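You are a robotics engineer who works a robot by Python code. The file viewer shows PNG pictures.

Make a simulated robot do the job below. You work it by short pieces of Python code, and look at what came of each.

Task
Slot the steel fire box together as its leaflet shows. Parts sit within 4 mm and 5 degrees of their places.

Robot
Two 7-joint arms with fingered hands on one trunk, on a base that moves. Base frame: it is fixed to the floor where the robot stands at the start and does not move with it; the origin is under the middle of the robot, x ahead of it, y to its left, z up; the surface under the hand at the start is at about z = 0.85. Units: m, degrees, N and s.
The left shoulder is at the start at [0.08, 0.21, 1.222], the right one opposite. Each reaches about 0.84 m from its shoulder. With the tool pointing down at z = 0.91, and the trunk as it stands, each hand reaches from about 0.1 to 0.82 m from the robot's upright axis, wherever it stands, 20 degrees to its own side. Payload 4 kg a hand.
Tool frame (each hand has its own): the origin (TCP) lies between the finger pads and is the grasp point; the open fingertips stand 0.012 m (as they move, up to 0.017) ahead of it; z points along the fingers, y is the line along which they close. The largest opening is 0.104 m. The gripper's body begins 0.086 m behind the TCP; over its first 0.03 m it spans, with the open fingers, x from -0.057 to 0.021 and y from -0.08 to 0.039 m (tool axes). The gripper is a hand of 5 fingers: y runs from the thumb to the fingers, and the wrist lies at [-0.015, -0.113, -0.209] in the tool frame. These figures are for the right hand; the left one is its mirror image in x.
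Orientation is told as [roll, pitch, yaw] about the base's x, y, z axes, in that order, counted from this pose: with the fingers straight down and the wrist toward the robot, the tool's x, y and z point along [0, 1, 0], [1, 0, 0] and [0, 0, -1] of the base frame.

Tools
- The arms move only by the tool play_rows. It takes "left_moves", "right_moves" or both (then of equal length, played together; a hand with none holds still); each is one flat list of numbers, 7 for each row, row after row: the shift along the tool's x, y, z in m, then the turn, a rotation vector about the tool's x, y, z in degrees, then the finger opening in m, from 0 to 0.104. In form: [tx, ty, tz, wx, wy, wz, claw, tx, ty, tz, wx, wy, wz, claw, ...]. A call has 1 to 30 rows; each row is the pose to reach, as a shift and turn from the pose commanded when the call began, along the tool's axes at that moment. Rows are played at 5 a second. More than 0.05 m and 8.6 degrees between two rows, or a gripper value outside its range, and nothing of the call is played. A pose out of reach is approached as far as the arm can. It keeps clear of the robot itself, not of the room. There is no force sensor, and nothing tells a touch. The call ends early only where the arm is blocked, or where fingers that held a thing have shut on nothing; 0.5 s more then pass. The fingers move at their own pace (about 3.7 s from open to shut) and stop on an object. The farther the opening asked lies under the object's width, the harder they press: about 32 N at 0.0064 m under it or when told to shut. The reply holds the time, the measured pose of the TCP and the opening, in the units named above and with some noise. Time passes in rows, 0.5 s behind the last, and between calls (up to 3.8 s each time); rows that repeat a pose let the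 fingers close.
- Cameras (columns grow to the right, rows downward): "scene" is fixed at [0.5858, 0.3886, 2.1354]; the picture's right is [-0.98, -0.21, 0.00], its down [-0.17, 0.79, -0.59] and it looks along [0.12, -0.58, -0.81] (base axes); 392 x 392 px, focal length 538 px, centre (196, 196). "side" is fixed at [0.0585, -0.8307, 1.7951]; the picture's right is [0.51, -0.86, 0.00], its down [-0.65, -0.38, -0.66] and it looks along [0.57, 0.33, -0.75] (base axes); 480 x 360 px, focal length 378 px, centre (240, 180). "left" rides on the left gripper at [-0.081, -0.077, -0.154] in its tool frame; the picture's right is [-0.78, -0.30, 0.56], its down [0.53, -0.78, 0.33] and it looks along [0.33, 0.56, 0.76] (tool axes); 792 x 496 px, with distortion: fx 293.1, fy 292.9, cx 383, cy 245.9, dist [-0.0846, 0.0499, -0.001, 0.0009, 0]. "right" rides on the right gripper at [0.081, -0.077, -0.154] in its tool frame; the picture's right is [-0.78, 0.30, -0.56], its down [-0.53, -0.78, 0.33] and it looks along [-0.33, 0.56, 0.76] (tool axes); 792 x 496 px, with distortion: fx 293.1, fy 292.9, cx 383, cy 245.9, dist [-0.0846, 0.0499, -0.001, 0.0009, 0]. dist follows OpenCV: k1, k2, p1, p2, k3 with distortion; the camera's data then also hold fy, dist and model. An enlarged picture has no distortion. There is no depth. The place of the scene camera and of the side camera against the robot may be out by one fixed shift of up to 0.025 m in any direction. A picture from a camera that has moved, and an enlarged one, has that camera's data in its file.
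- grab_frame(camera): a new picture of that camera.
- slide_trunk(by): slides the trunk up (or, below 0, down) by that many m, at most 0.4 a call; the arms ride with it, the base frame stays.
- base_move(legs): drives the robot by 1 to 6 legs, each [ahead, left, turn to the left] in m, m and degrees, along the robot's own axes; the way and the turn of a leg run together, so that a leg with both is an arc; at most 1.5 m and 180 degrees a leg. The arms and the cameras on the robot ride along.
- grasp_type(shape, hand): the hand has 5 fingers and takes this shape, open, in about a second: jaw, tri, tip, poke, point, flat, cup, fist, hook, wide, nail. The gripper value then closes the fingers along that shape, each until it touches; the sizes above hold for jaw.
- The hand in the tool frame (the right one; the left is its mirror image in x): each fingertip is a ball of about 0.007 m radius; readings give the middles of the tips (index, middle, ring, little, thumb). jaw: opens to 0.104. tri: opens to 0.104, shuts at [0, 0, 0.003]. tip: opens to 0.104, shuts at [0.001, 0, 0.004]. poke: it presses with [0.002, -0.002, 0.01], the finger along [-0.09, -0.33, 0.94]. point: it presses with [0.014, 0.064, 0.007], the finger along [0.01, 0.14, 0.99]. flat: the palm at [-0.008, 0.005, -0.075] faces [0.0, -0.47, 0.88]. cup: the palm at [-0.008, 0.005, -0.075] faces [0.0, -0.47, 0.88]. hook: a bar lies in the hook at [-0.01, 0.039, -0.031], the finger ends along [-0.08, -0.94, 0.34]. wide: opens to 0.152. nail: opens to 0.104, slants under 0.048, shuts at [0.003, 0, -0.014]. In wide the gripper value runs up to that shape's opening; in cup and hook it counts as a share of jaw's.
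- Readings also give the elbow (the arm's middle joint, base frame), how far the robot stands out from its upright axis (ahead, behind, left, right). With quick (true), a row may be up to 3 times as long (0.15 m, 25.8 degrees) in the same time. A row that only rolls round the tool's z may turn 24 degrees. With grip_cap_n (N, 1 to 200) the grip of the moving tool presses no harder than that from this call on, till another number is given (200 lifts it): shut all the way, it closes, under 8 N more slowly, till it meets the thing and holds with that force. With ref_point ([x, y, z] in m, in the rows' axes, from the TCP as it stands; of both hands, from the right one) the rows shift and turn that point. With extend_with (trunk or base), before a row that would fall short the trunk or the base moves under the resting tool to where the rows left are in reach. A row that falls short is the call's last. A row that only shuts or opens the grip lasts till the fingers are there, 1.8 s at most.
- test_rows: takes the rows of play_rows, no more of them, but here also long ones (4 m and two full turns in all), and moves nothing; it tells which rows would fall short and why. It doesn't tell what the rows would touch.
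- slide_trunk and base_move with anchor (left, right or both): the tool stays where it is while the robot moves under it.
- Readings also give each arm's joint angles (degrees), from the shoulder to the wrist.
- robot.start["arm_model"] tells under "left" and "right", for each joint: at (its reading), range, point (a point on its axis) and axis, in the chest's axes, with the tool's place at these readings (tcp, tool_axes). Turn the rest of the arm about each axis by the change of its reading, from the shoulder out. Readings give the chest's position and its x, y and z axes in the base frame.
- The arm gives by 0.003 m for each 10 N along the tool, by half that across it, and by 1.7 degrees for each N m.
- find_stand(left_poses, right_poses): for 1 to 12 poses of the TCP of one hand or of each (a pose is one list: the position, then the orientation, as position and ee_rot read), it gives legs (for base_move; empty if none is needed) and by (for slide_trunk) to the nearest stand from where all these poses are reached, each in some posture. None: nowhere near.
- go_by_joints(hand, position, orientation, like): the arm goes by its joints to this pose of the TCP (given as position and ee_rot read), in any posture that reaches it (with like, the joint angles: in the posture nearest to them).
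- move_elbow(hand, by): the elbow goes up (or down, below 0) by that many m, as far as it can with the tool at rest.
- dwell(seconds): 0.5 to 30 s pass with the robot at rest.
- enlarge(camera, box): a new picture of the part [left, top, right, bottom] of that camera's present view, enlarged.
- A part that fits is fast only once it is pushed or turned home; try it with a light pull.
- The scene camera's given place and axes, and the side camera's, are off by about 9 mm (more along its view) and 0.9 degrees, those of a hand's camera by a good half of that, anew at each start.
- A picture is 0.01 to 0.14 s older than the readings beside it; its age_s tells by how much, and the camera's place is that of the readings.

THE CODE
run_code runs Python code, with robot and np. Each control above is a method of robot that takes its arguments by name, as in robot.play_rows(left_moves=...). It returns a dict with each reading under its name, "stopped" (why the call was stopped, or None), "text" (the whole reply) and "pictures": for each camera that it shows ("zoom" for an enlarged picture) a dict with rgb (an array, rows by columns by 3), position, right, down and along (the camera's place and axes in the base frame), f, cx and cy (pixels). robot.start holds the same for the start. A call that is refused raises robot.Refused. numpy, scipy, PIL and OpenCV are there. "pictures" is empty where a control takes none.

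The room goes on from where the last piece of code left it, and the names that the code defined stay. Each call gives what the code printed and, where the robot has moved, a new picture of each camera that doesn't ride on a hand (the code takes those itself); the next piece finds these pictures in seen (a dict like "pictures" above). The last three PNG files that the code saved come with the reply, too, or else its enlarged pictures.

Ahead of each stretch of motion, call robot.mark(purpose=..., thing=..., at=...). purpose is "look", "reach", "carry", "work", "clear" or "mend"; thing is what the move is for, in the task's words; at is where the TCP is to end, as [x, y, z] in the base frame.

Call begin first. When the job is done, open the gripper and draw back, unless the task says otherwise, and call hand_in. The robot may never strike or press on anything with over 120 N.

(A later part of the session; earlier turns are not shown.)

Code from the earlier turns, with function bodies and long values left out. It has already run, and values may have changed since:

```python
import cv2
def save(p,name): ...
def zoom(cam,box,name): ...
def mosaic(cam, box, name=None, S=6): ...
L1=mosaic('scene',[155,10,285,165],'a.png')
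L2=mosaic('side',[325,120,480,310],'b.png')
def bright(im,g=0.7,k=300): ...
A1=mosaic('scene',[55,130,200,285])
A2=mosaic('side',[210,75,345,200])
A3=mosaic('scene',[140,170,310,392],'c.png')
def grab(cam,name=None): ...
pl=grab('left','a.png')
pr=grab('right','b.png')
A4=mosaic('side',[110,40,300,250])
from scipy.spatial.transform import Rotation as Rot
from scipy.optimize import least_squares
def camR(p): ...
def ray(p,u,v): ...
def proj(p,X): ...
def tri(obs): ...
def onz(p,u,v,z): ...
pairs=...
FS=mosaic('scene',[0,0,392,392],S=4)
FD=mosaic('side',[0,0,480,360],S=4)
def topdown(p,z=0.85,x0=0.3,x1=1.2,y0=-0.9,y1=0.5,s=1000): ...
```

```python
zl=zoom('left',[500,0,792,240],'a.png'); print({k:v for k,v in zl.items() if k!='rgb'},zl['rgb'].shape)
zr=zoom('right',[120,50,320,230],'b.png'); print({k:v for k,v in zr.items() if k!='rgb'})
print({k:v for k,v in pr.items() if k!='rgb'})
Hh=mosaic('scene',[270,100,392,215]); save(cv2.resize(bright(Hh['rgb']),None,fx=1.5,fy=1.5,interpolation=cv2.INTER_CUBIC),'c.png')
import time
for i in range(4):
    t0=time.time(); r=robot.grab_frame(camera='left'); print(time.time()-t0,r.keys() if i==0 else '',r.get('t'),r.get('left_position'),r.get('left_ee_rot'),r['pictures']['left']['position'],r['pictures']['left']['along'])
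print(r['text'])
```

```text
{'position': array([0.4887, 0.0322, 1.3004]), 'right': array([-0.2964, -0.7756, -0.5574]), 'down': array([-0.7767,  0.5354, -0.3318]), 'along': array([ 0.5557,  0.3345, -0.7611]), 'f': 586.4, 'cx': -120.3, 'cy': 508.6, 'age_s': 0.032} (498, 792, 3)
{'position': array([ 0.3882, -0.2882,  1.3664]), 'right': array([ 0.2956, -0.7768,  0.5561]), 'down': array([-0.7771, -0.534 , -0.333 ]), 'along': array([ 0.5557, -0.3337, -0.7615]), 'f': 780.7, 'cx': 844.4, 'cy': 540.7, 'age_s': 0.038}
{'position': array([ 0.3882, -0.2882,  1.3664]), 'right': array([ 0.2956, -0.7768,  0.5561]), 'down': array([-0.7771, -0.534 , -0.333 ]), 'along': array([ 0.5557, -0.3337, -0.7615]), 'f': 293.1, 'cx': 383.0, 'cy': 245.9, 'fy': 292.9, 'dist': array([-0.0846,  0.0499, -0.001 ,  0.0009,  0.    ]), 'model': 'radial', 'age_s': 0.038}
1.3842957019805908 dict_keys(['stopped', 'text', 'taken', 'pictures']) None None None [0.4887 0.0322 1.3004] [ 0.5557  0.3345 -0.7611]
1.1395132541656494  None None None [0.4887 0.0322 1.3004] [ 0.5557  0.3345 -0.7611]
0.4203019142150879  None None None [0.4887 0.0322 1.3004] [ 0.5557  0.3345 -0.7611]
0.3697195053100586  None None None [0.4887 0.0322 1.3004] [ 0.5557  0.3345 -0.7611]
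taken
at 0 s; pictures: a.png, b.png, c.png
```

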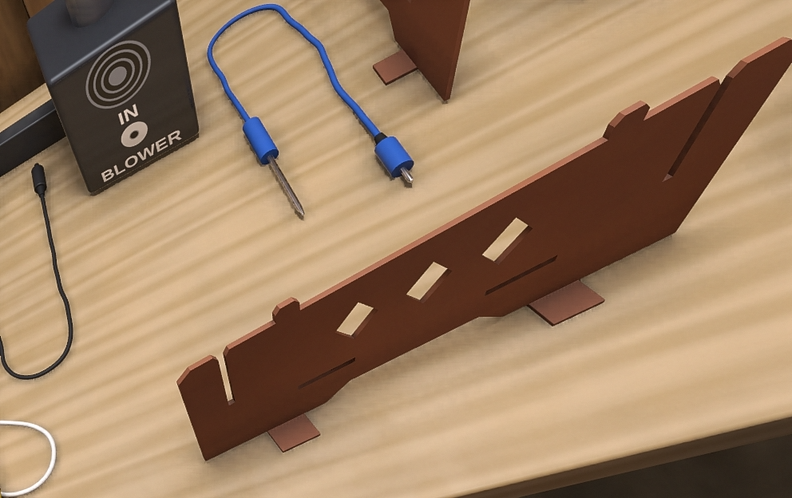

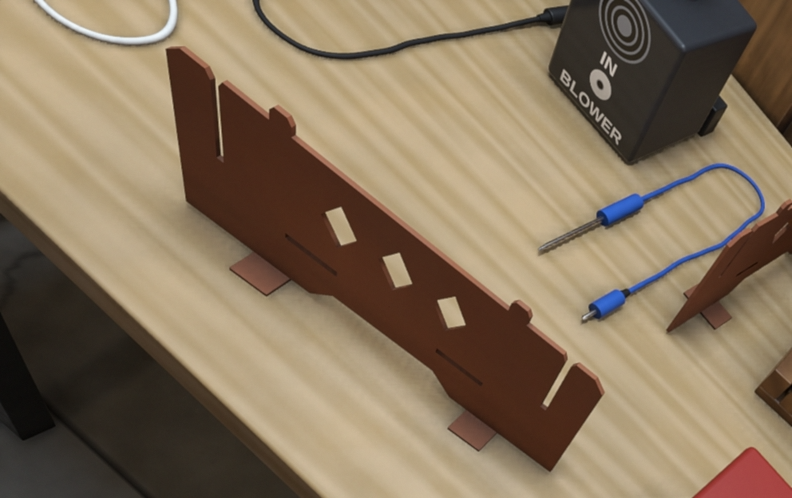

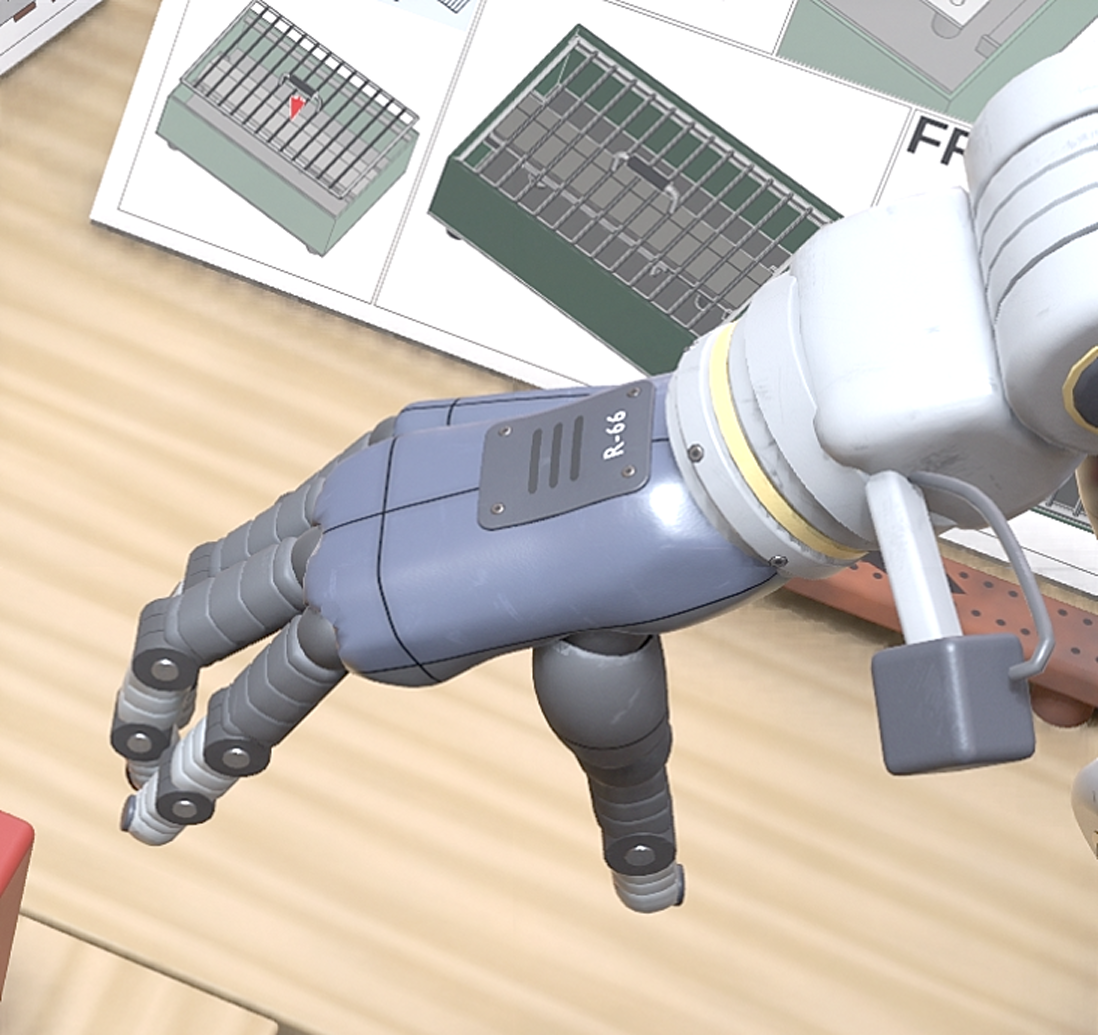

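```python
SZ={'scene':(392,392),'side':(480,360),'left':(792,496),'right':(792,496)}
NAT={'scene':robot.start['pictures']['scene'],'side':robot.start['pictures']['side'],'left':pl,'right':pr}
def shot(cam,box,S=6,name=None):
    W,H=SZ[cam]; tw,th=int(W/S),int(H/S)
    l,t,r,b=[int(round(v)) for v in box]; l=max(l,0);t=max(t,0);r=min(r,W);b=min(b,H)
    ov=2 if cam in('scene','side') else 6
    nx=max(1,int(np.ceil((r-l-ov)/(tw-ov)))); ny=max(1,int(np.ceil((b-t-ov)/(th-ov))))
    xs=np.clip(np.round(np.linspace(l,max(l,r-tw),nx)),0,W-tw).astype(int); ys=np.clip(np.round(np.linspace(t,max(t,b-th),ny)),0,H-th).astype(int)
    tiles=[robot.enlarge(camera=cam,box=[int(x),int(y),int(x+tw),int(y+th)])['pictures']['zoom'] for y in ys for x in xs]
    f=NAT[cam]['f']*S
    ex=np.array([[-p['cx']/p['f'],-p['cy']/p['f'],(p['rgb'].shape[1]-p['cx'])/p['f'],(p['rgb'].shape[0]-p['cy'])/p['f']] for p in tiles])
    cx=-ex[:,0].min()*f; cy=-ex[:,1].min()*f; w=int(ex[:,2].max()*f+cx); h=int(ex[:,3].max()*f+cy)
    acc=np.zeros((h,w,3),np.float32); ws=np.zeros((h,w),np.float32)
    for p in tiles:
        s=f/p['f']; M=np.array([[s,0,cx-s*p['cx']+0.5*s-0.5],[0,s,cy-s*p['cy']+0.5*s-0.5]])
        a=np.asarray(p['rgb']).astype(np.float32); hh,ww=a.shape[:2]
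        wt=np.outer(np.minimum(np.arange(hh)+1,hh-np.arange(hh)).clip(0,40),np.minimum(np.arange(ww)+1,ww-np.arange(ww)).clip(0,40)).astype(np.float32)
        im=cv2.warpAffine(a,M,(w,h),flags=cv2.INTER_CUBIC,borderMode=cv2.BORDER_REPLICATE); m=cv2.warpAffine(wt,M,(w,h),flags=cv2.INTER_LINEAR)
        acc+=im*m[...,None]; ws+=m
    d={k:np.array(p[k]) for k in ['position','right','down','along']}
    d.update(rgb=np.clip(acc/np.maximum(ws,1e-6)[...,None],0,255).astype(np.uint8),f=f,cx=cx,cy=cy,cam=cam)
    if name: save(d,name)
    return d
for p in (A1,A3,FS,Hh,L1): p['cam']='scene'
for p in (A2,A4,FD,L2): p['cam']='side'
zl=dict(zl,cam='left'); zr=dict(zr,cam='right'); pl=dict(pl,cam='left'); pr=dict(pr,cam='right')
CAL={c:np.zeros(6) for c in SZ}   # in the camera's own axes: shift, rotvec
def corr(p,cal=None):
    c=(cal or CAL)[p['cam']]; R=camR(p); q=dict(p)
    q['position']=np.array(p['position'])+R@c[:3]; R2=R@Rot.from_rotvec(c[3:]).as_matrix()
    q['right'],q['down'],q['along']=R2.T; return q
pts=[[(A1,a[0]/1.5,a[1]/1.5),(A2,b[0]/1.5,b[1]/1.5)] for a,b in pairs.values()]
names=list(pairs)
pts[0]+=[(zl,447,101),(zr,668,332)]
more={'A r bottom':[(A3,431,712),(A4,513,843),(zl,675,233),(zr,550,472)],'A r top':[(A3,440,582),(A4,492,700),(zr,602,394)],
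'A l bottom':[(A3,240,1274),(zl,206,462),(zr,187,202)],'A l top':[(A3,238,1162),(zl,179,386),(zr,166,49)],
'foot r1':[(A3,442,810),(A4,432,829),(zl,605,299),(zr,478,449)],'foot r2':[(A3,426,857),(A4,401,811),(zl,552,323),(zr,448,428)],
'foot l1':[(A3,335,1131),(zl,319,433),(zr,267,294)],'foot l2':[(A3,317,1185),(zl,281,450),(zr,229,268)],
'box1':[(A3,403,381),(A4,685,728),(zr,751,449)],'box2':[(A3,607,474),(A4,539,825)],'box3':[(A3,802,131),(A4,836,1080)],'box4':[(A3,612,53),(A4,986,963)],
'probe':[(A3,29,838),(A4,528,610),(zl,303,216),(zr,538,250)],'plug':[(A3,128,740),(A4,574,672),(zl,410,183),(zr,582,319)]}
pts+=list(more.values()); names+=list(more)
cams=list(SZ)
def f_ba(x):
    cal={c:x[6*i:6*i+6] for i,c in enumerate(cams)}; res=[]; Xs={}
    for n,o in zip(names,pts):
        oo=[(corr(p,cal),u,v) for p,u,v in o]; X,_=tri(oo); Xs[n]=X
        for p,u,v in oo: res+=list((proj(p,X)[0]-[u,v])/1.5)
    for c in cams:
        s=[.016]*3+[.012]*3 if c in('scene','side') else [.004]*3+[.007]*3
        res+=list(cal[c]/s)
    for a,b in [('A r bottom','A l bottom'),('A r bottom','B near bottom'),('floor near top','floor far top'),('end1 near sh','end1 far sh'),('end2 near sh','end1 far sh'),('end2 far sh','end1 far sh'),('box1','box3'),('box2','box4'),('A r top','A l top'),('A r top','B near top')]:
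        res.append((Xs[a][2]-Xs[b][2])/.001)
    f_ba.X=Xs
    return np.array(res)
sol=least_squares(f_ba,np.zeros(24),loss='soft_l1',x_scale=.01); print(np.std(f_ba(sol.x)))
for i,c in enumerate(cams): CAL[c]=sol.x[6*i:6*i+6]; print(c,CAL[c][:3]*1000,np.degrees(CAL[c][3:]))
for n,X in f_ba.X.items(): print(n,X)
X0=f_ba.X
```

```text
0.46517715468941423
scene [14.4393 10.4653  5.1022] [ 1.466   0.0621 -0.5605]
side [-13.9656  15.382  -18.3188] [ 0.1834 -0.1076 -0.1249]
left [-0.5353 -3.3107  0.6655] [ 0.3291 -0.7198  0.152 ]
right [-0.7282  0.2127 -0.3736] [ 0.141  -0.0883 -0.0717]
B near bottom [ 0.8355 -0.2954  0.8531]
B near top [ 0.8344 -0.2956  0.9673]
floor near top [ 0.8449 -0.3986  1.0257]
floor far top [ 1.0442 -0.4306  1.0254]
end1 near sh [ 0.838  -0.4489  0.9983]
end1 far sh [ 1.0357 -0.4806  0.9979]
end2 near sh [ 0.8224 -0.5476  0.9978]
end2 far sh [ 1.0199 -0.5793  0.998 ]
rack c [ 0.84   -0.3831  0.851 ]
rack top c [ 0.8392 -0.3822  0.8902]
rack c2 top [ 0.81   -0.569   0.8893]
grate near [ 0.8291 -0.4968  1.0376]
A r bottom [ 0.6664 -0.2827  0.8539]
A r top [ 0.6661 -0.2825  0.9671]
A l bottom [ 0.6914 -0.0249  0.8533]
A l top [ 0.69   -0.0259  0.9687]
foot r1 [ 0.6524 -0.2378  0.854 ]
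foot r2 [ 0.6549 -0.2148  0.8532]
foot l1 [ 0.6673 -0.0893  0.8536]
foot l2 [ 0.6695 -0.0658  0.8535]
box1 [ 0.7007 -0.3775  0.9643]
box2 [ 0.6078 -0.3509  0.9645]
box3 [ 0.5502 -0.5524  0.9648]
box4 [ 0.6431 -0.5795  0.9648]
probe [ 0.8218 -0.1847  0.8575]
plug [ 0.7921 -0.2386  0.8571]
at 0 s; pictures: none, as the robot has not moved
```

```python
def T_(R,t):
    T=np.eye(4);T[:3,:3]=R;T[:3,3]=t;return T
def ap(T,P): return np.atleast_2d(P)@T[:3,:3].T+T[:3,3]
inv=np.linalg.inv
def vframe(a,b,z):
    u=(b-a)*[1,1,0];u/=np.linalg.norm(u);v=np.array([0,0,1.]);c=(a+b)/2;c[2]=z
    return T_(np.c_[u,v,np.cross(u,v)],c)
def rect(p,T,u0,u1,v0,v1,w=0,s=5000,grid=.01,g=.6):
    p=corr(p); us=u0+(np.arange(int((u1-u0)*s))+.5)/s; vs=v1-(np.arange(int((v1-v0)*s))+.5)/s
    U,V=np.meshgrid(us,vs); uv=(proj(p,ap(T,np.c_[U.ravel(),V.ravel(),np.full(U.size,w)]))-.5).astype(np.float32)
    im=cv2.remap(bright(p['rgb'],g,290),uv[:,0].reshape(U.shape),uv[:,1].reshape(U.shape),cv2.INTER_CUBIC); o=im.copy()
    for k in range(int(np.ceil(u0/grid)),int(u1/grid)+1):
        c=int((k*grid-u0)*s); cv2.line(o,(c,0),(c,im.shape[0]),(0,255,255),1)
    for k in range(int(np.ceil(v0/grid)),int(v1/grid)+1):
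        r=int((v1-k*grid)*s); cv2.line(o,(0,r),(im.shape[1],r),(0,255,255),1)
    im=cv2.addWeighted(im,.7,o,.3,0)
    for k in range(int(np.ceil(u0/grid)),int(u1/grid)+1): cv2.putText(im,'%d'%round(k*grid*1000),(int((k*grid-u0)*s)+1,12),0,.4,(0,0,255),1)
    for k in range(int(np.ceil(v0/grid)),int(v1/grid)+1): cv2.putText(im,'%d'%round(k*grid*1000),(1,int((v1-k*grid)*s)-2),0,.4,(0,0,255),1)
    return im
R0=shot('right',[120,50,320,230],S=5); L0=shot('left',[510,0,792,235],S=4)
PO={}
PO['A']=vframe(X0['A l bottom'],X0['A r bottom'],.853)
PO['F']=vframe(X0['floor far top'],X0['floor near top'],1.0255)
PO['E2']=vframe(X0['end2 near sh'],X0['end2 far sh'],.863)
save(rect(R0,PO['A'],-.14,.14,-.01,.15),'a.png')
save(rect(A1,PO['F'],-.115,.115,-.16,.03,w=.002),'b.png')
save(rect(A2,PO['E2'],-.115,.115,0,.18,w=.002),'c.png')
```

```text
at 0 s; pictures: a.png, b.png, c.png
```

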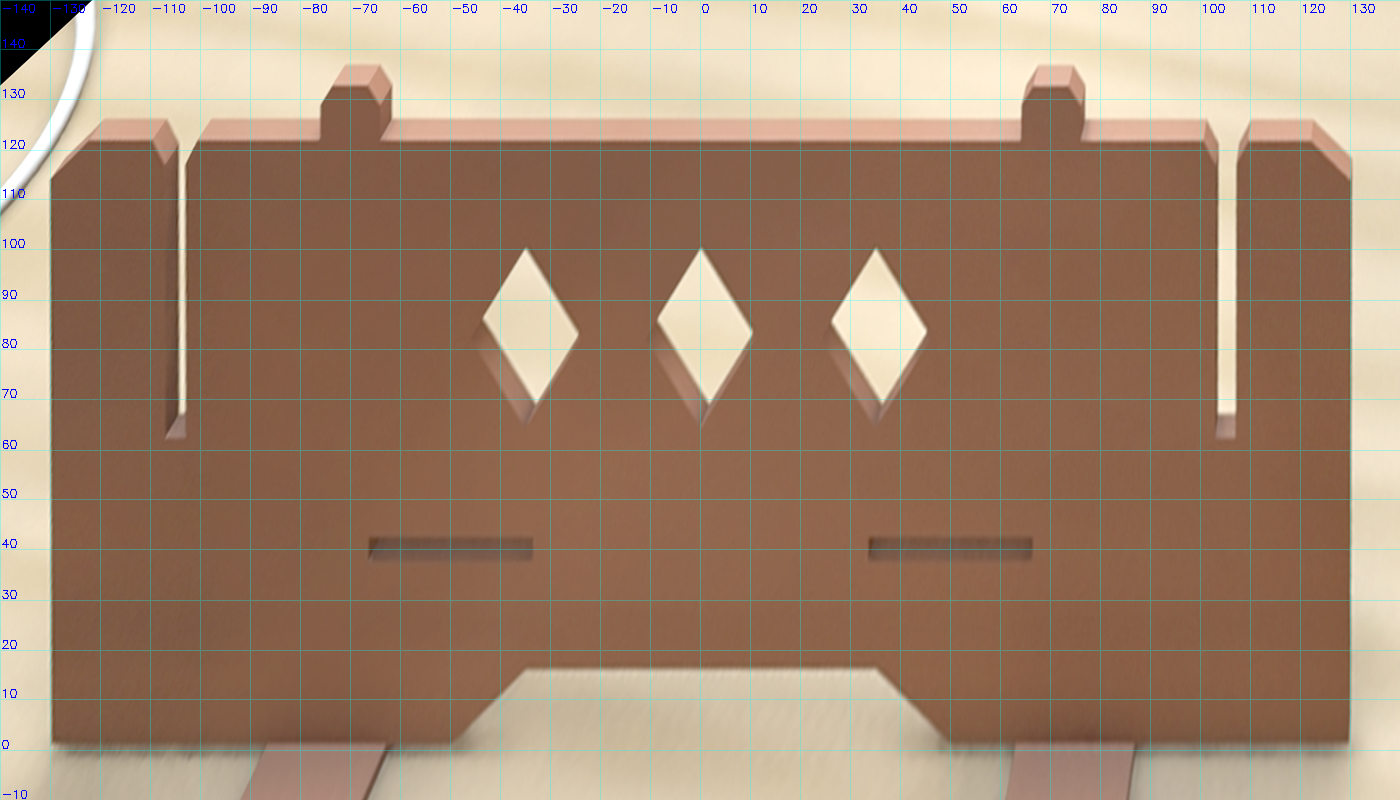

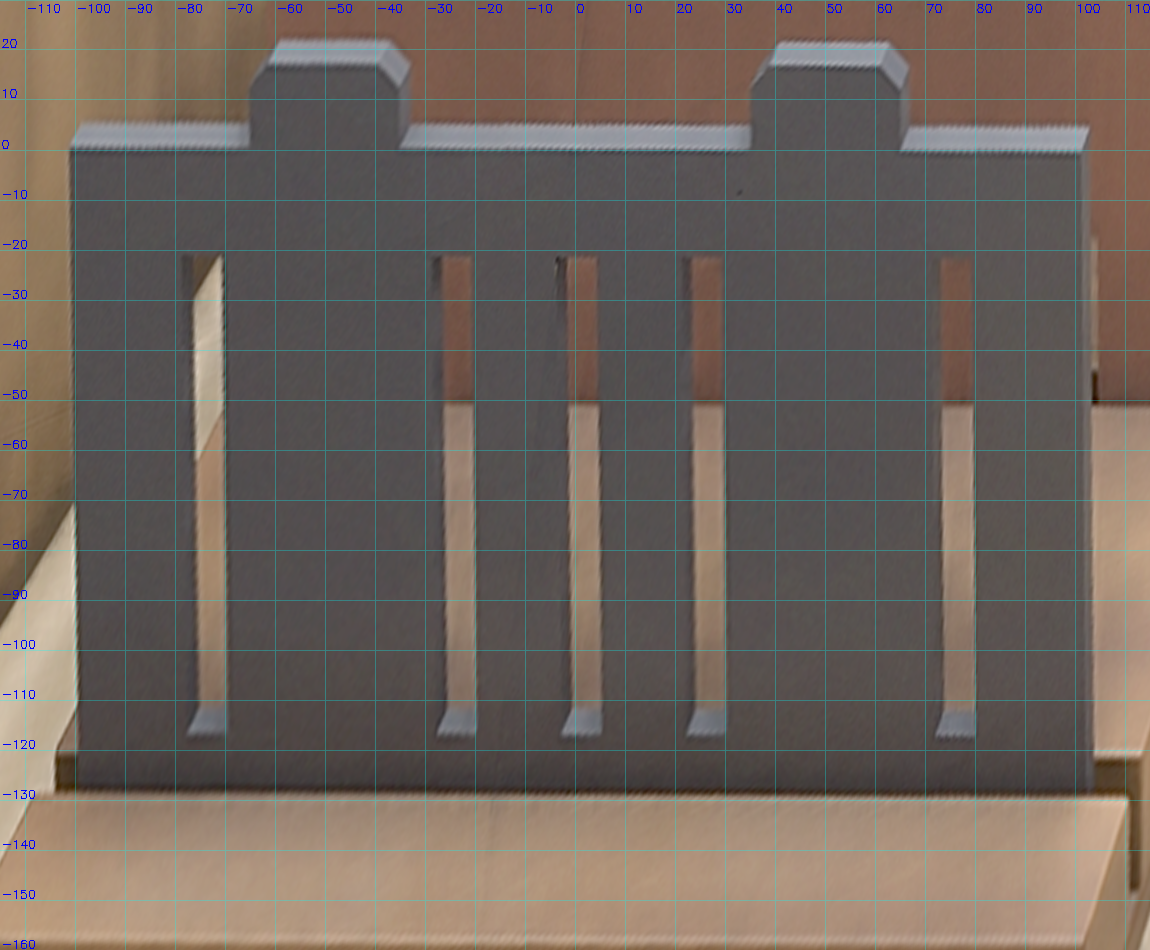

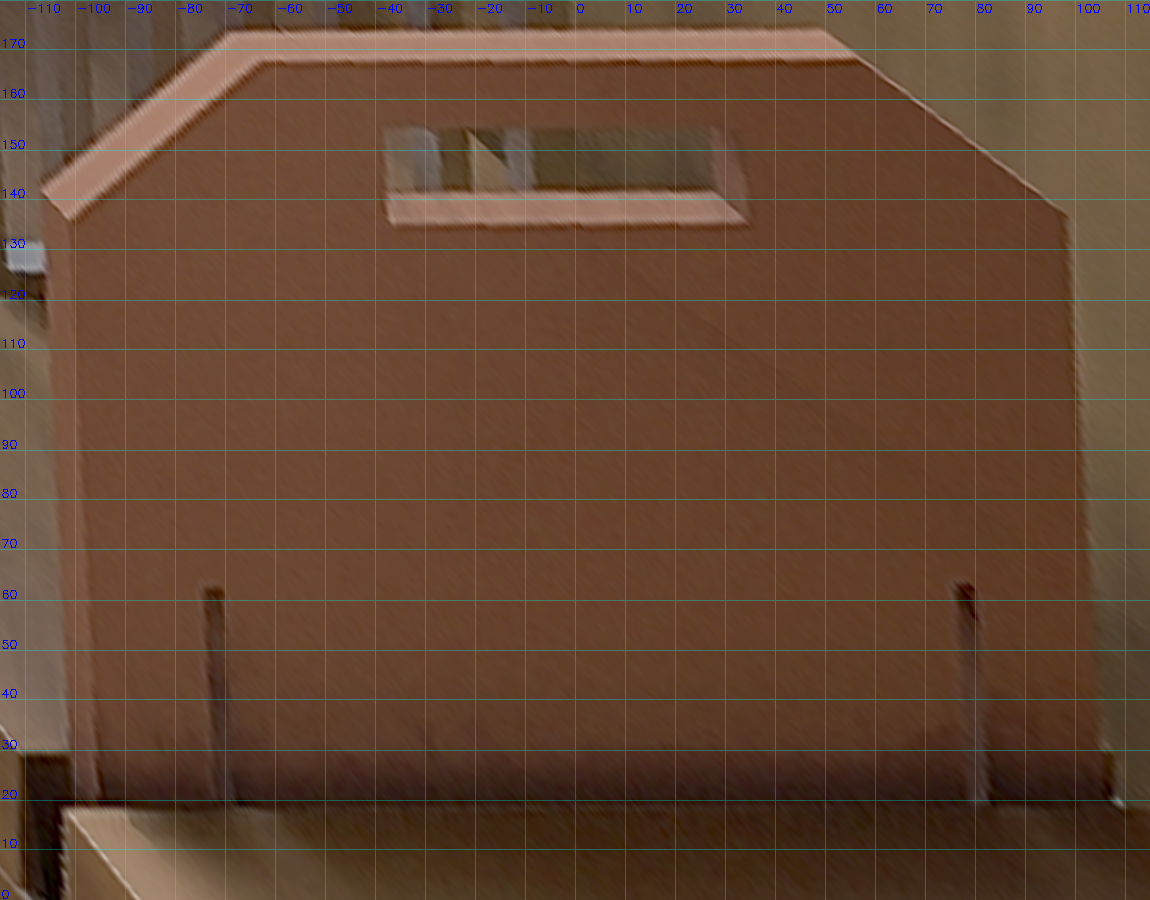

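```python
from scipy.ndimage import map_coordinates, gaussian_filter
DIM=dict(t=3.,sL=130.,sH=120.,sx=105.,sw=4.,sd=60.,pg=70.,pw=12.,ph=11.,tv=38.5,th=4.6,tl=33.,tu=50.,dv=81.,dh=18.,dw=10.8,du=35.,ar=15.,
 fL=101.,fH=73.,ft=17.,fw=30.,fs=8.,fv=50.5,eL=100.,eH=165.,es=133.,et=60.,ex=75.,ed=60.,hw=36.,h0=132.,h1=152.,
 gL=100.,gH=90.,gp=21.,gs=14.,gv=60.,ghl=15.,ghw=6.,gc=5.)
def rc(u,v,a,b): return [(u-a/2,v-b/2),(u-a/2,v+b/2),(u+a/2,v+b/2),(u+a/2,v-b/2)]
def mir(h): return h+[(-u,v) for u,v in h[::-1]]
def polys(kind,D=None):
    class o: pass
    o=o(); o.__dict__.update(D or DIM)
    if kind=='S':
        a=o.sw/2;b=o.pw/2
        h=[(35,o.ar),(50,0),(o.sL,0),(o.sL,o.sH-8),(o.sL-8,o.sH),(o.sx+a+3,o.sH),(o.sx+a,o.sH-5),(o.sx+a,o.sd),(o.sx-a,o.sd),(o.sx-a,o.sH-5),(o.sx-a-3,o.sH),(o.pg+b,o.sH),(o.pg+b,o.sH+o.ph-4),(o.pg+b-2.5,o.sH+o.ph),(o.pg-b+2.5,o.sH+o.ph),(o.pg-b,o.sH+o.ph-4),(o.pg-b,o.sH)]
        P=[mir(h),rc(o.tu,o.tv,o.tl,o.th),rc(-o.tu,o.tv,o.tl,o.th)]+[[(u-o.dw,o.dv),(u,o.dv+o.dh),(u+o.dw,o.dv),(u,o.dv-o.dh)] for u in(-o.du,0,o.du)]
    if kind=='F':
        b=o.fw/2;H=o.fH
        q=[(o.fL,H),(o.tu+b,H),(o.tu+b,H+o.ft-5),(o.tu+b-4,H+o.ft),(o.tu-b+4,H+o.ft),(o.tu-b,H+o.ft-5),(o.tu-b,H)]
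        P=[mir([(u,-v) for u,v in q[::-1]]+q)]+[rc(u,0,o.fs,2*o.fv) for u in(-75,-25,0,25,75)]
    if kind=='E':
        a=o.sw/2
        h=[(45,o.ar),(60,0),(o.ex-a-3,0),(o.ex-a,5),(o.ex-a,o.ed),(o.ex+a,o.ed),(o.ex+a,5),(o.ex+a+3,0),(o.eL,0),(o.eL,o.es),(o.et,o.eH)]
        P=[mir(h),rc(0,(o.h0+o.h1)/2,2*o.hw,o.h1-o.h0)]
    if kind=='G':
        P=[mir([(o.gL-o.gc,-o.gH),(o.gL,-o.gH+o.gc),(o.gL,o.gH-o.gc),(o.gL-o.gc,o.gH)])]+[rc(k*o.gp,0,o.gs,2*o.gv) for k in range(-4,5)]+[rc(a*o.pg,b*o.ex,o.ghl,o.ghw) for a in(-1,1) for b in(-1,1)]
    return [np.array(p,float)/1000 for p in P]
KIND=dict(A='S',B='S',F='F',E1='E',E2='E',G='G')
def P3(n,a,b): return tri([(corr(A1),a[0]/1.5,a[1]/1.5),(corr(A2),b[0]/1.5,b[1]/1.5)])[0]
gfar=P3('',(417,199),(953,236)); bfar=P3('',(101,708),(620,179)); print(gfar,bfar)
PO['G']=vframe(gfar,X0['grate near'],1.0376-.085)
save(rect(A1,PO['G'],-.115,.115,-.09,.105,w=.0015),'a.png')
save(rect(L0,PO['A'],-.14,.14,-.02,.15),'b.png')
td=topdown(corr(FS),z=.852); t2=topdown(corr(pl),z=.852); m=(td.sum(2)==0)|(np.arange(td.shape[1])[None]<490); td[m]=t2[m]
save(td,'c.png')
```

```text
[ 1.0287 -0.529   1.0361] [ 1.0835 -0.3715  0.9682]
at 0 s; pictures: a.png, b.png, c.png
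```

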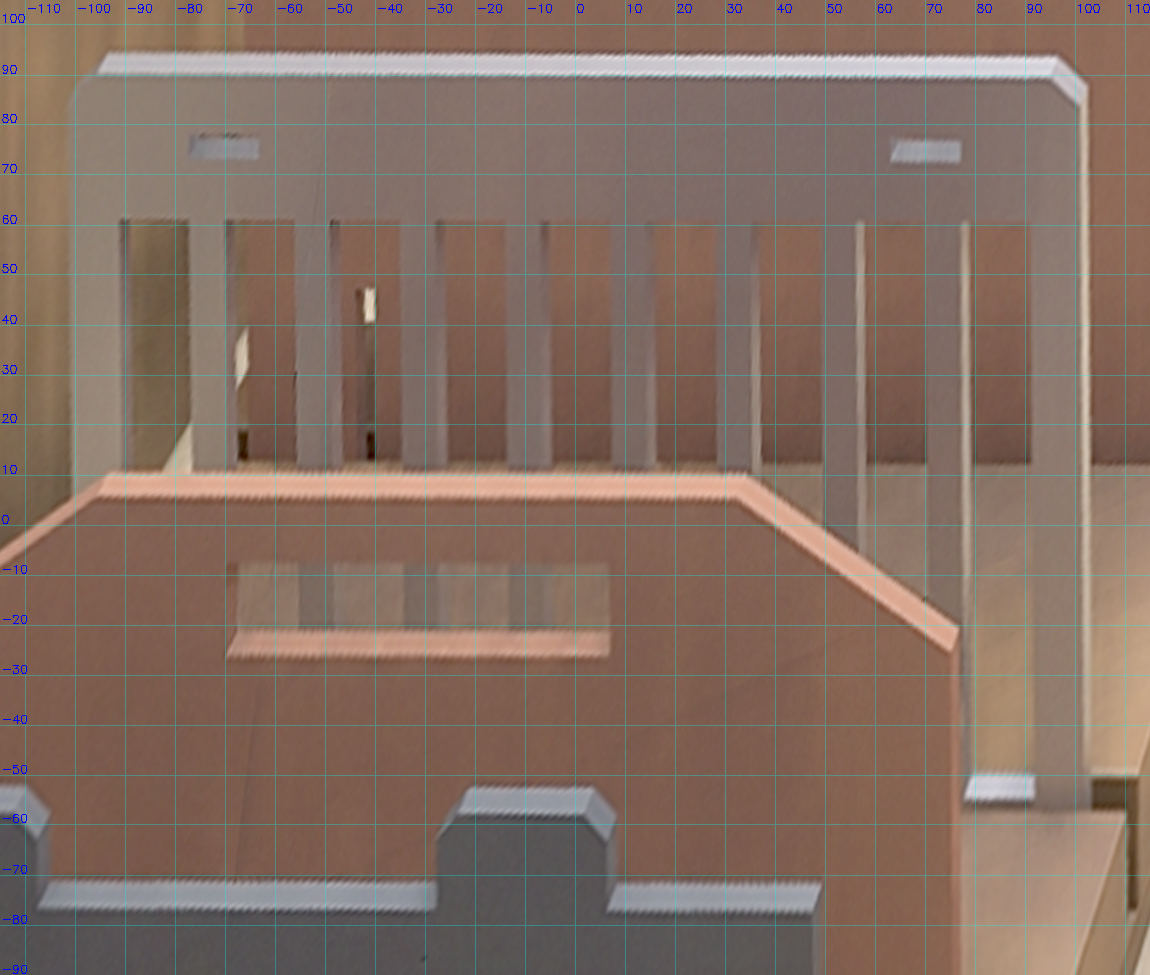

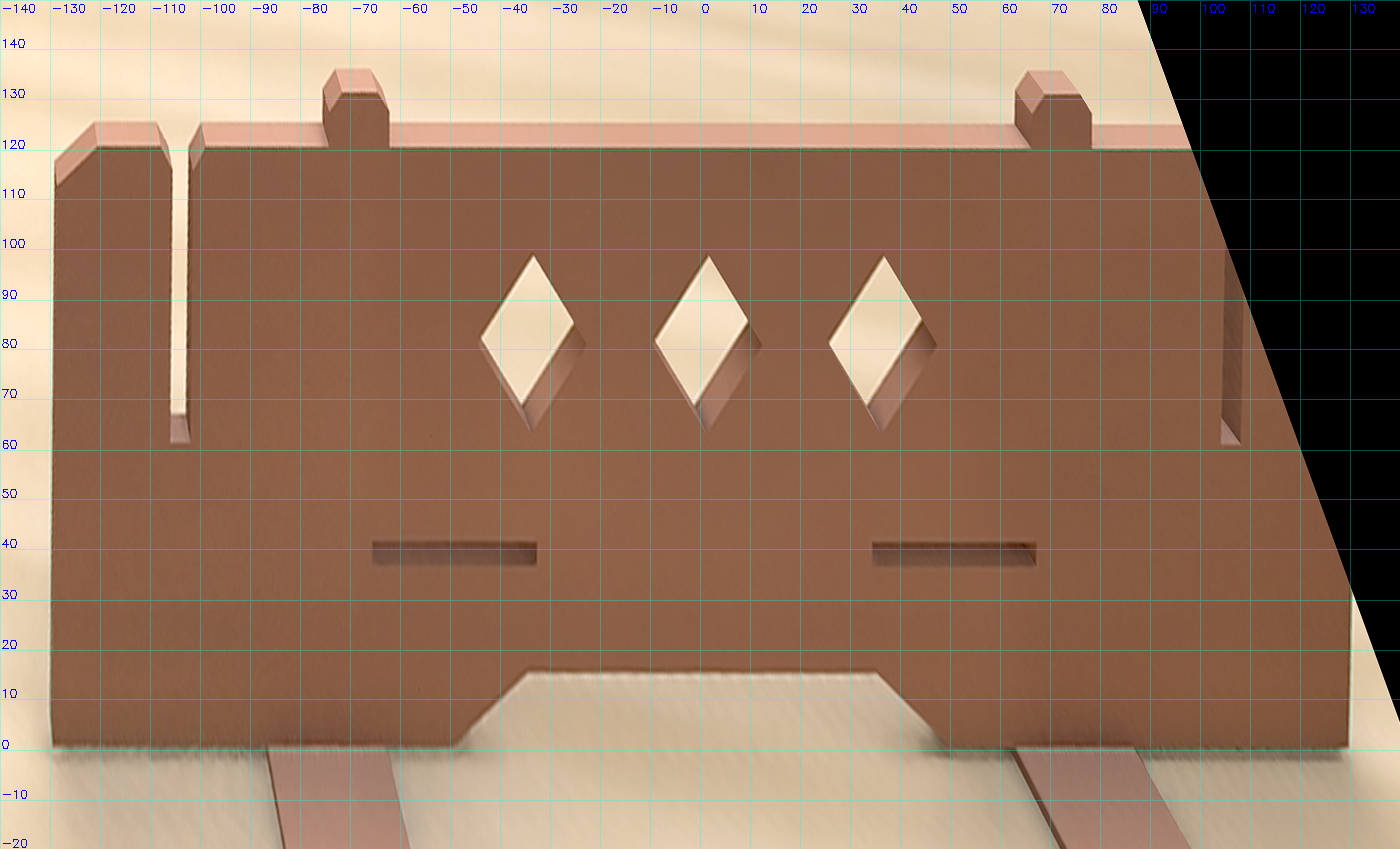

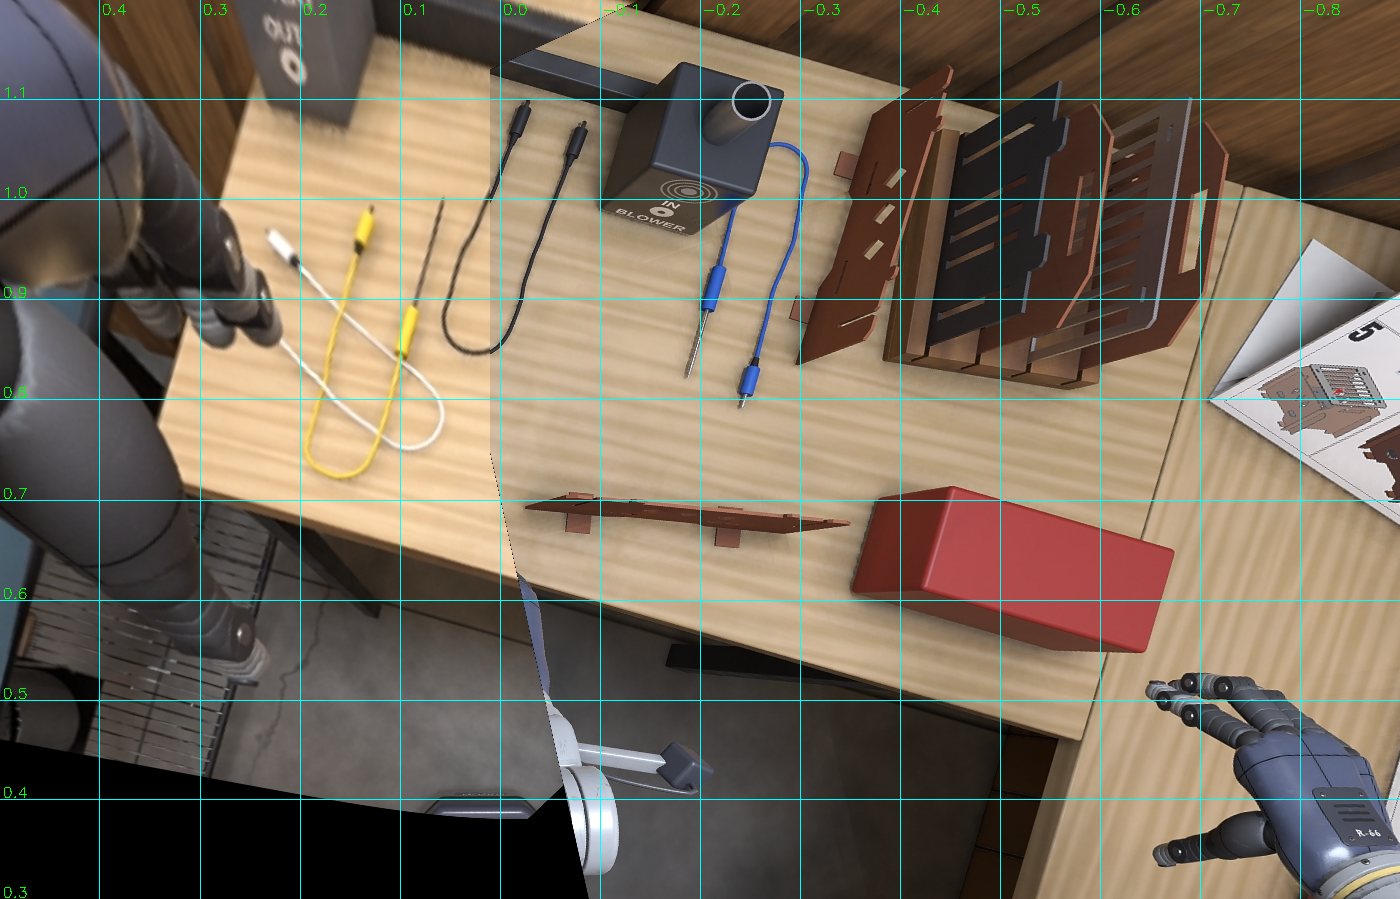

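```python
DIM.update(gL=101.,ghl=14.,ghw=5.)
MASK={}
def mkmasks():
    for k in 'SFEG':
        m=np.zeros((3000,3000),np.uint8); P=polys(k)
        cv2.fillPoly(m,[np.round((P[0]+[.15,.11])*1e4).astype(np.int32)],1)
        for h in P[1:]: cv2.fillPoly(m,[np.round((h+[.15,.11])*1e4).astype(np.int32)],0)
        MASK[k]=cv2.erode(m,np.ones((3,3),np.uint8))
mkmasks()
def edges(kind,D=None):
    P=polys(kind,D); return np.vstack(P),np.vstack([np.roll(p,-1,0) for p in P])
def samples(kind,step=.003):
    a,b=edges(kind); ei=[];fr=[]
    for i in range(len(a)):
        L=np.linalg.norm(b[i]-a[i]); n=max(1,int(L/step)); ei+=[i]*n; fr+=list((np.arange(n)+.5)/n)
    ei=np.array(ei);fr=np.array(fr)
    return np.r_[ei,ei],np.r_[fr,fr],np.r_[np.ones(len(ei)),-np.ones(len(ei))]
def spts(kind,ei,fr,sg,D=None):
    a,b=edges(kind,D); d=b[ei]-a[ei]; P=np.c_[a[ei]+d*fr[:,None],sg*(D or DIM)['t']/2000]
    d=d/np.linalg.norm(d,axis=1)[:,None]; return P,np.c_[d,0*sg]
def occl(Xw,C,poses):
    o=np.zeros(len(Xw),bool)
    for n,T in poses.items():
        Ti=inv(T); X=ap(Ti,Xw); c=ap(Ti,C)[0]; d=c-X
        for w in(-1,0,1):
            s=(w*DIM['t']/2000-X[:,2])/np.where(abs(d[:,2])<1e-9,1e-9,d[:,2]); Q=X+d*s[:,None]
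            ij=np.round(np.clip((Q[:,:2]+[.15,.11])*1e4,0,2999)).astype(int)
            o|=(s>1e-5)&(s<1)&(MASK[KIND[n]][ij[:,1],ij[:,0]]>0)
    return o
def occl_sph(Xw,C,sph):
    if sph is None or len(sph)==0: return np.zeros(len(Xw),bool)
    d=C-Xw; L=np.linalg.norm(d,axis=1); d=d/L[:,None]; q=sph[None,:,:3]-Xw[:,None]; s=np.clip((q*d[:,None]).sum(2),0,L[:,None])
    keep=np.linalg.norm(sph[:,:3]-C,axis=1)>sph[:,3]+.012
    return ((np.linalg.norm(q-s[...,None]*d[:,None],axis=2)<sph[None,:,3])&keep[None]).any(1)
def visible(p,n,poses,step=.003):
    k=KIND[n]; T=poses[n]; ei,fr,sg=samples(k,step); P,d=spts(k,ei,fr,sg); c=ap(inv(T),p['position'])[0]
    out=np.c_[d[:,1],-d[:,0],0*sg]; ff=(c[2]-P[:,2])*sg>0; wf=((c-P)*out).sum(1)>0
    Xw=ap(T,P); ok=(ff|wf)&~occl(Xw,p['position'],poses)&~occl_sph(Xw,p['position'],p.get('sph'))&((Xw-p['position'])@p['along']>.03)
    uv=proj(p,Xw); h,w=p['rgb'].shape[:2]; ok&=(uv[:,0]>8)&(uv[:,0]<w-8)&(uv[:,1]>8)&(uv[:,1]<h-8)
    t=proj(p,ap(T,P+d*1e-4))-uv; t/=np.linalg.norm(t,axis=1)[:,None]+1e-12; nn=np.c_[-t[:,1],t[:,0]]
    sep=abs(((proj(p,ap(T,P*[1,1,-1]))-uv)*nn).sum(1))
    return dict(ei=ei[ok],fr=fr[ok],sg=sg[ok],uv=uv[ok],n=nn[ok],crease=(ff&wf)[ok],wf=wf[ok],sep=sep[ok],P=P[ok])
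def match(p,v,rng,thr=3.,sig=.8):
    if p.get('_s')!=sig or '_g' not in p: p['_g']=cv2.GaussianBlur(np.asarray(p['rgb']).astype(np.float32),(0,0),sig); p['_s']=sig
    if len(v['uv'])==0: return np.zeros(0,bool),np.zeros((0,2)),np.zeros(0)
    s=np.arange(-rng-1,rng+1.01,.25); t=np.c_[v['n'][:,1],-v['n'][:,0]]; I=0
    for k in(-1.5,0,1.5):
        Q=(v['uv'][:,None]+s[None,:,None]*v['n'][:,None]+k*t[:,None]-.5).astype(np.float32); I=I+cv2.remap(p['_g'],Q[...,0],Q[...,1],cv2.INTER_CUBIC)/3
    g=np.linalg.norm(I[:,4:]-I[:,:-4],axis=2); s=s[2:-2]
    pk=(g[:,1:-1]>=g[:,:-2])&(g[:,1:-1]>g[:,2:]); g=g[:,1:-1]; s=s[1:-1]
    sc=np.where(pk&(g>thr),np.sqrt(g)*np.exp(-.5*(s/(rng*.6))**2),0); j=sc.argmax(1); ok=(sc.max(1)>0)&(I.sum(2).min(1)>6)
    return ok,v['uv']+s[j][:,None]*v['n'],g[np.arange(len(j)),j]
def dT(x): return T_(Rot.from_rotvec(x[3:]).as_matrix(),x[:3])
def observe(p,n,poses,rng,step=.003,cal=None,thr=3.):
    q=corr(p,cal); v=visible(q,n,poses,step); ok,uv,g=match(p,v,rng,thr)
    ok&=~(v['crease']&(v['sep']<3.))
    if KIND[n]=='S' and not p.get('air'): ok&=v['P'][:,1]>.001
    w=np.clip(g/15,.2,1)*np.where(v['wf']&(v['sep']<3)&(v['sep']>.7),.5,1)
    return dict(p=p,name=n,ei=v['ei'][ok],fr=v['fr'][ok],sg=v['sg'][ok],uv=uv[ok],n=v['n'][ok],w=w[ok])
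def resid(o,T,cal=None,D=None,q=None):
    P,_=spts(KIND[o['name']],o['ei'],o['fr'],o['sg'],D)
    if len(P)==0: return np.zeros(0)
    return ((proj(q or corr(o['p'],cal),ap(T,P))-o['uv'])*o['n']).sum(1)*o['w']
def overlay(p,poses,names=None,name=None,s=1.5,g=.65,cal=None,crop=True,maxw=1400):
    q=corr(p,cal); vs=[visible(q,n,poses,.002) for n in (names or poses)]; uv=np.vstack([v['uv'] for v in vs]); im=bright(p['rgb'],g,290); o=np.zeros(2)
    if crop and len(uv):
        o=np.maximum(uv.min(0)-50,0).astype(int); e=(uv.max(0)+50).astype(int); im=im[o[1]:e[1],o[0]:e[0]]
    s=min(s,maxw/max(im.shape[:2])); im=cv2.resize(im,None,fx=s,fy=s,interpolation=cv2.INTER_CUBIC if s>1 else cv2.INTER_AREA)
    for v,c in zip(vs,[(0,255,0),(0,255,255),(255,255,0),(255,0,255),(0,120,255),(255,255,255)]):
        for u in v['uv']: cv2.circle(im,tuple(np.round(((u-o)*s-.5)*16).astype(int)),12,c,-1,cv2.LINE_AA,4)
    if name: save(im,name)
    return im
def lean(T,piv,deg): 
    return T@T_(np.eye(3),[0,piv,0])@dT(np.r_[0,0,0,np.radians(deg),0,0])@T_(np.eye(3),[0,-piv,0])
sh=lambda *t:T_(np.eye(3),t)
PO={'A':vframe(X0['A l bottom'],X0['A r bottom'],.854)@sh(0,0,-.0015),'B':vframe(bfar,X0['B near top'],.854),
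'F':lean(vframe(X0['floor far top'],X0['floor near top'],1.0255-.073),.073,-2),
'E1':lean(vframe(X0['end1 far sh'],X0['end1 near sh'],.998-.133),.133,-2),'E2':lean(vframe(X0['end2 far sh'],X0['end2 near sh'],.998-.133),.133,2),
'G':lean(vframe(gfar,X0['grate near'],1.0376-.085),.085,-1.5)}
S0=shot('scene',[55,135,225,392]); D0=shot('side',[130,80,340,195])
views=[(S0,list(PO)),(D0,list(PO)),(R0,['A']),(L0,['A'])]
def fit1(n,ps,poses,rngs=(8,5,3,2,2),prior=None,step=.003,verbose=True,wts=None):
    T0=poses[n].copy()
    for rng in rngs:
        ob=[observe(p,n,poses,rng*p.get('rs',1),step) for p in ps]; T=poses[n]
        def f(x):
            r=[resid(o,T@dT(x))*(wts[i] if wts else 1) for i,o in enumerate(ob)]+[x/np.r_[[.01]*3,[.1]*3]]
            if prior: r.append(prior(T@dT(x)))
            return np.concatenate(r)
        s=least_squares(f,np.zeros(6),loss='cauchy',f_scale=max(.4,rng/5),x_scale=.001); poses[n]=T@dT(s.x)
    if verbose: print(n,[(o['p']['cam'],len(o['w']),round(float(np.median(abs(resid(o,poses[n])/o['w']))),2)) for o in ob if len(o['w'])])
    return ob
for n in PO: fit1(n,[p for p,ns in views if n in ns],PO)
overlay(S0,PO,['B','F','E1','E2','G'],'a.png');overlay(D0,PO,['B','F','E1','E2','G'],'b.png',s=2);
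```

```text
A [('scene', 501, 0.48), ('side', 480, 0.5), ('right', 445, 0.73), ('left', 464, 0.48)]
B [('scene', 557, 0.25), ('side', 459, 0.26)]
F [('scene', 735, 0.16), ('side', 584, 0.43)]
E1 [('scene', 241, 0.63), ('side', 306, 0.29)]
E2 [('scene', 317, 0.25), ('side', 371, 0.25)]
G [('scene', 770, 0.47), ('side', 881, 0.93)]
at 0 s; pictures: a.png, b.png
```

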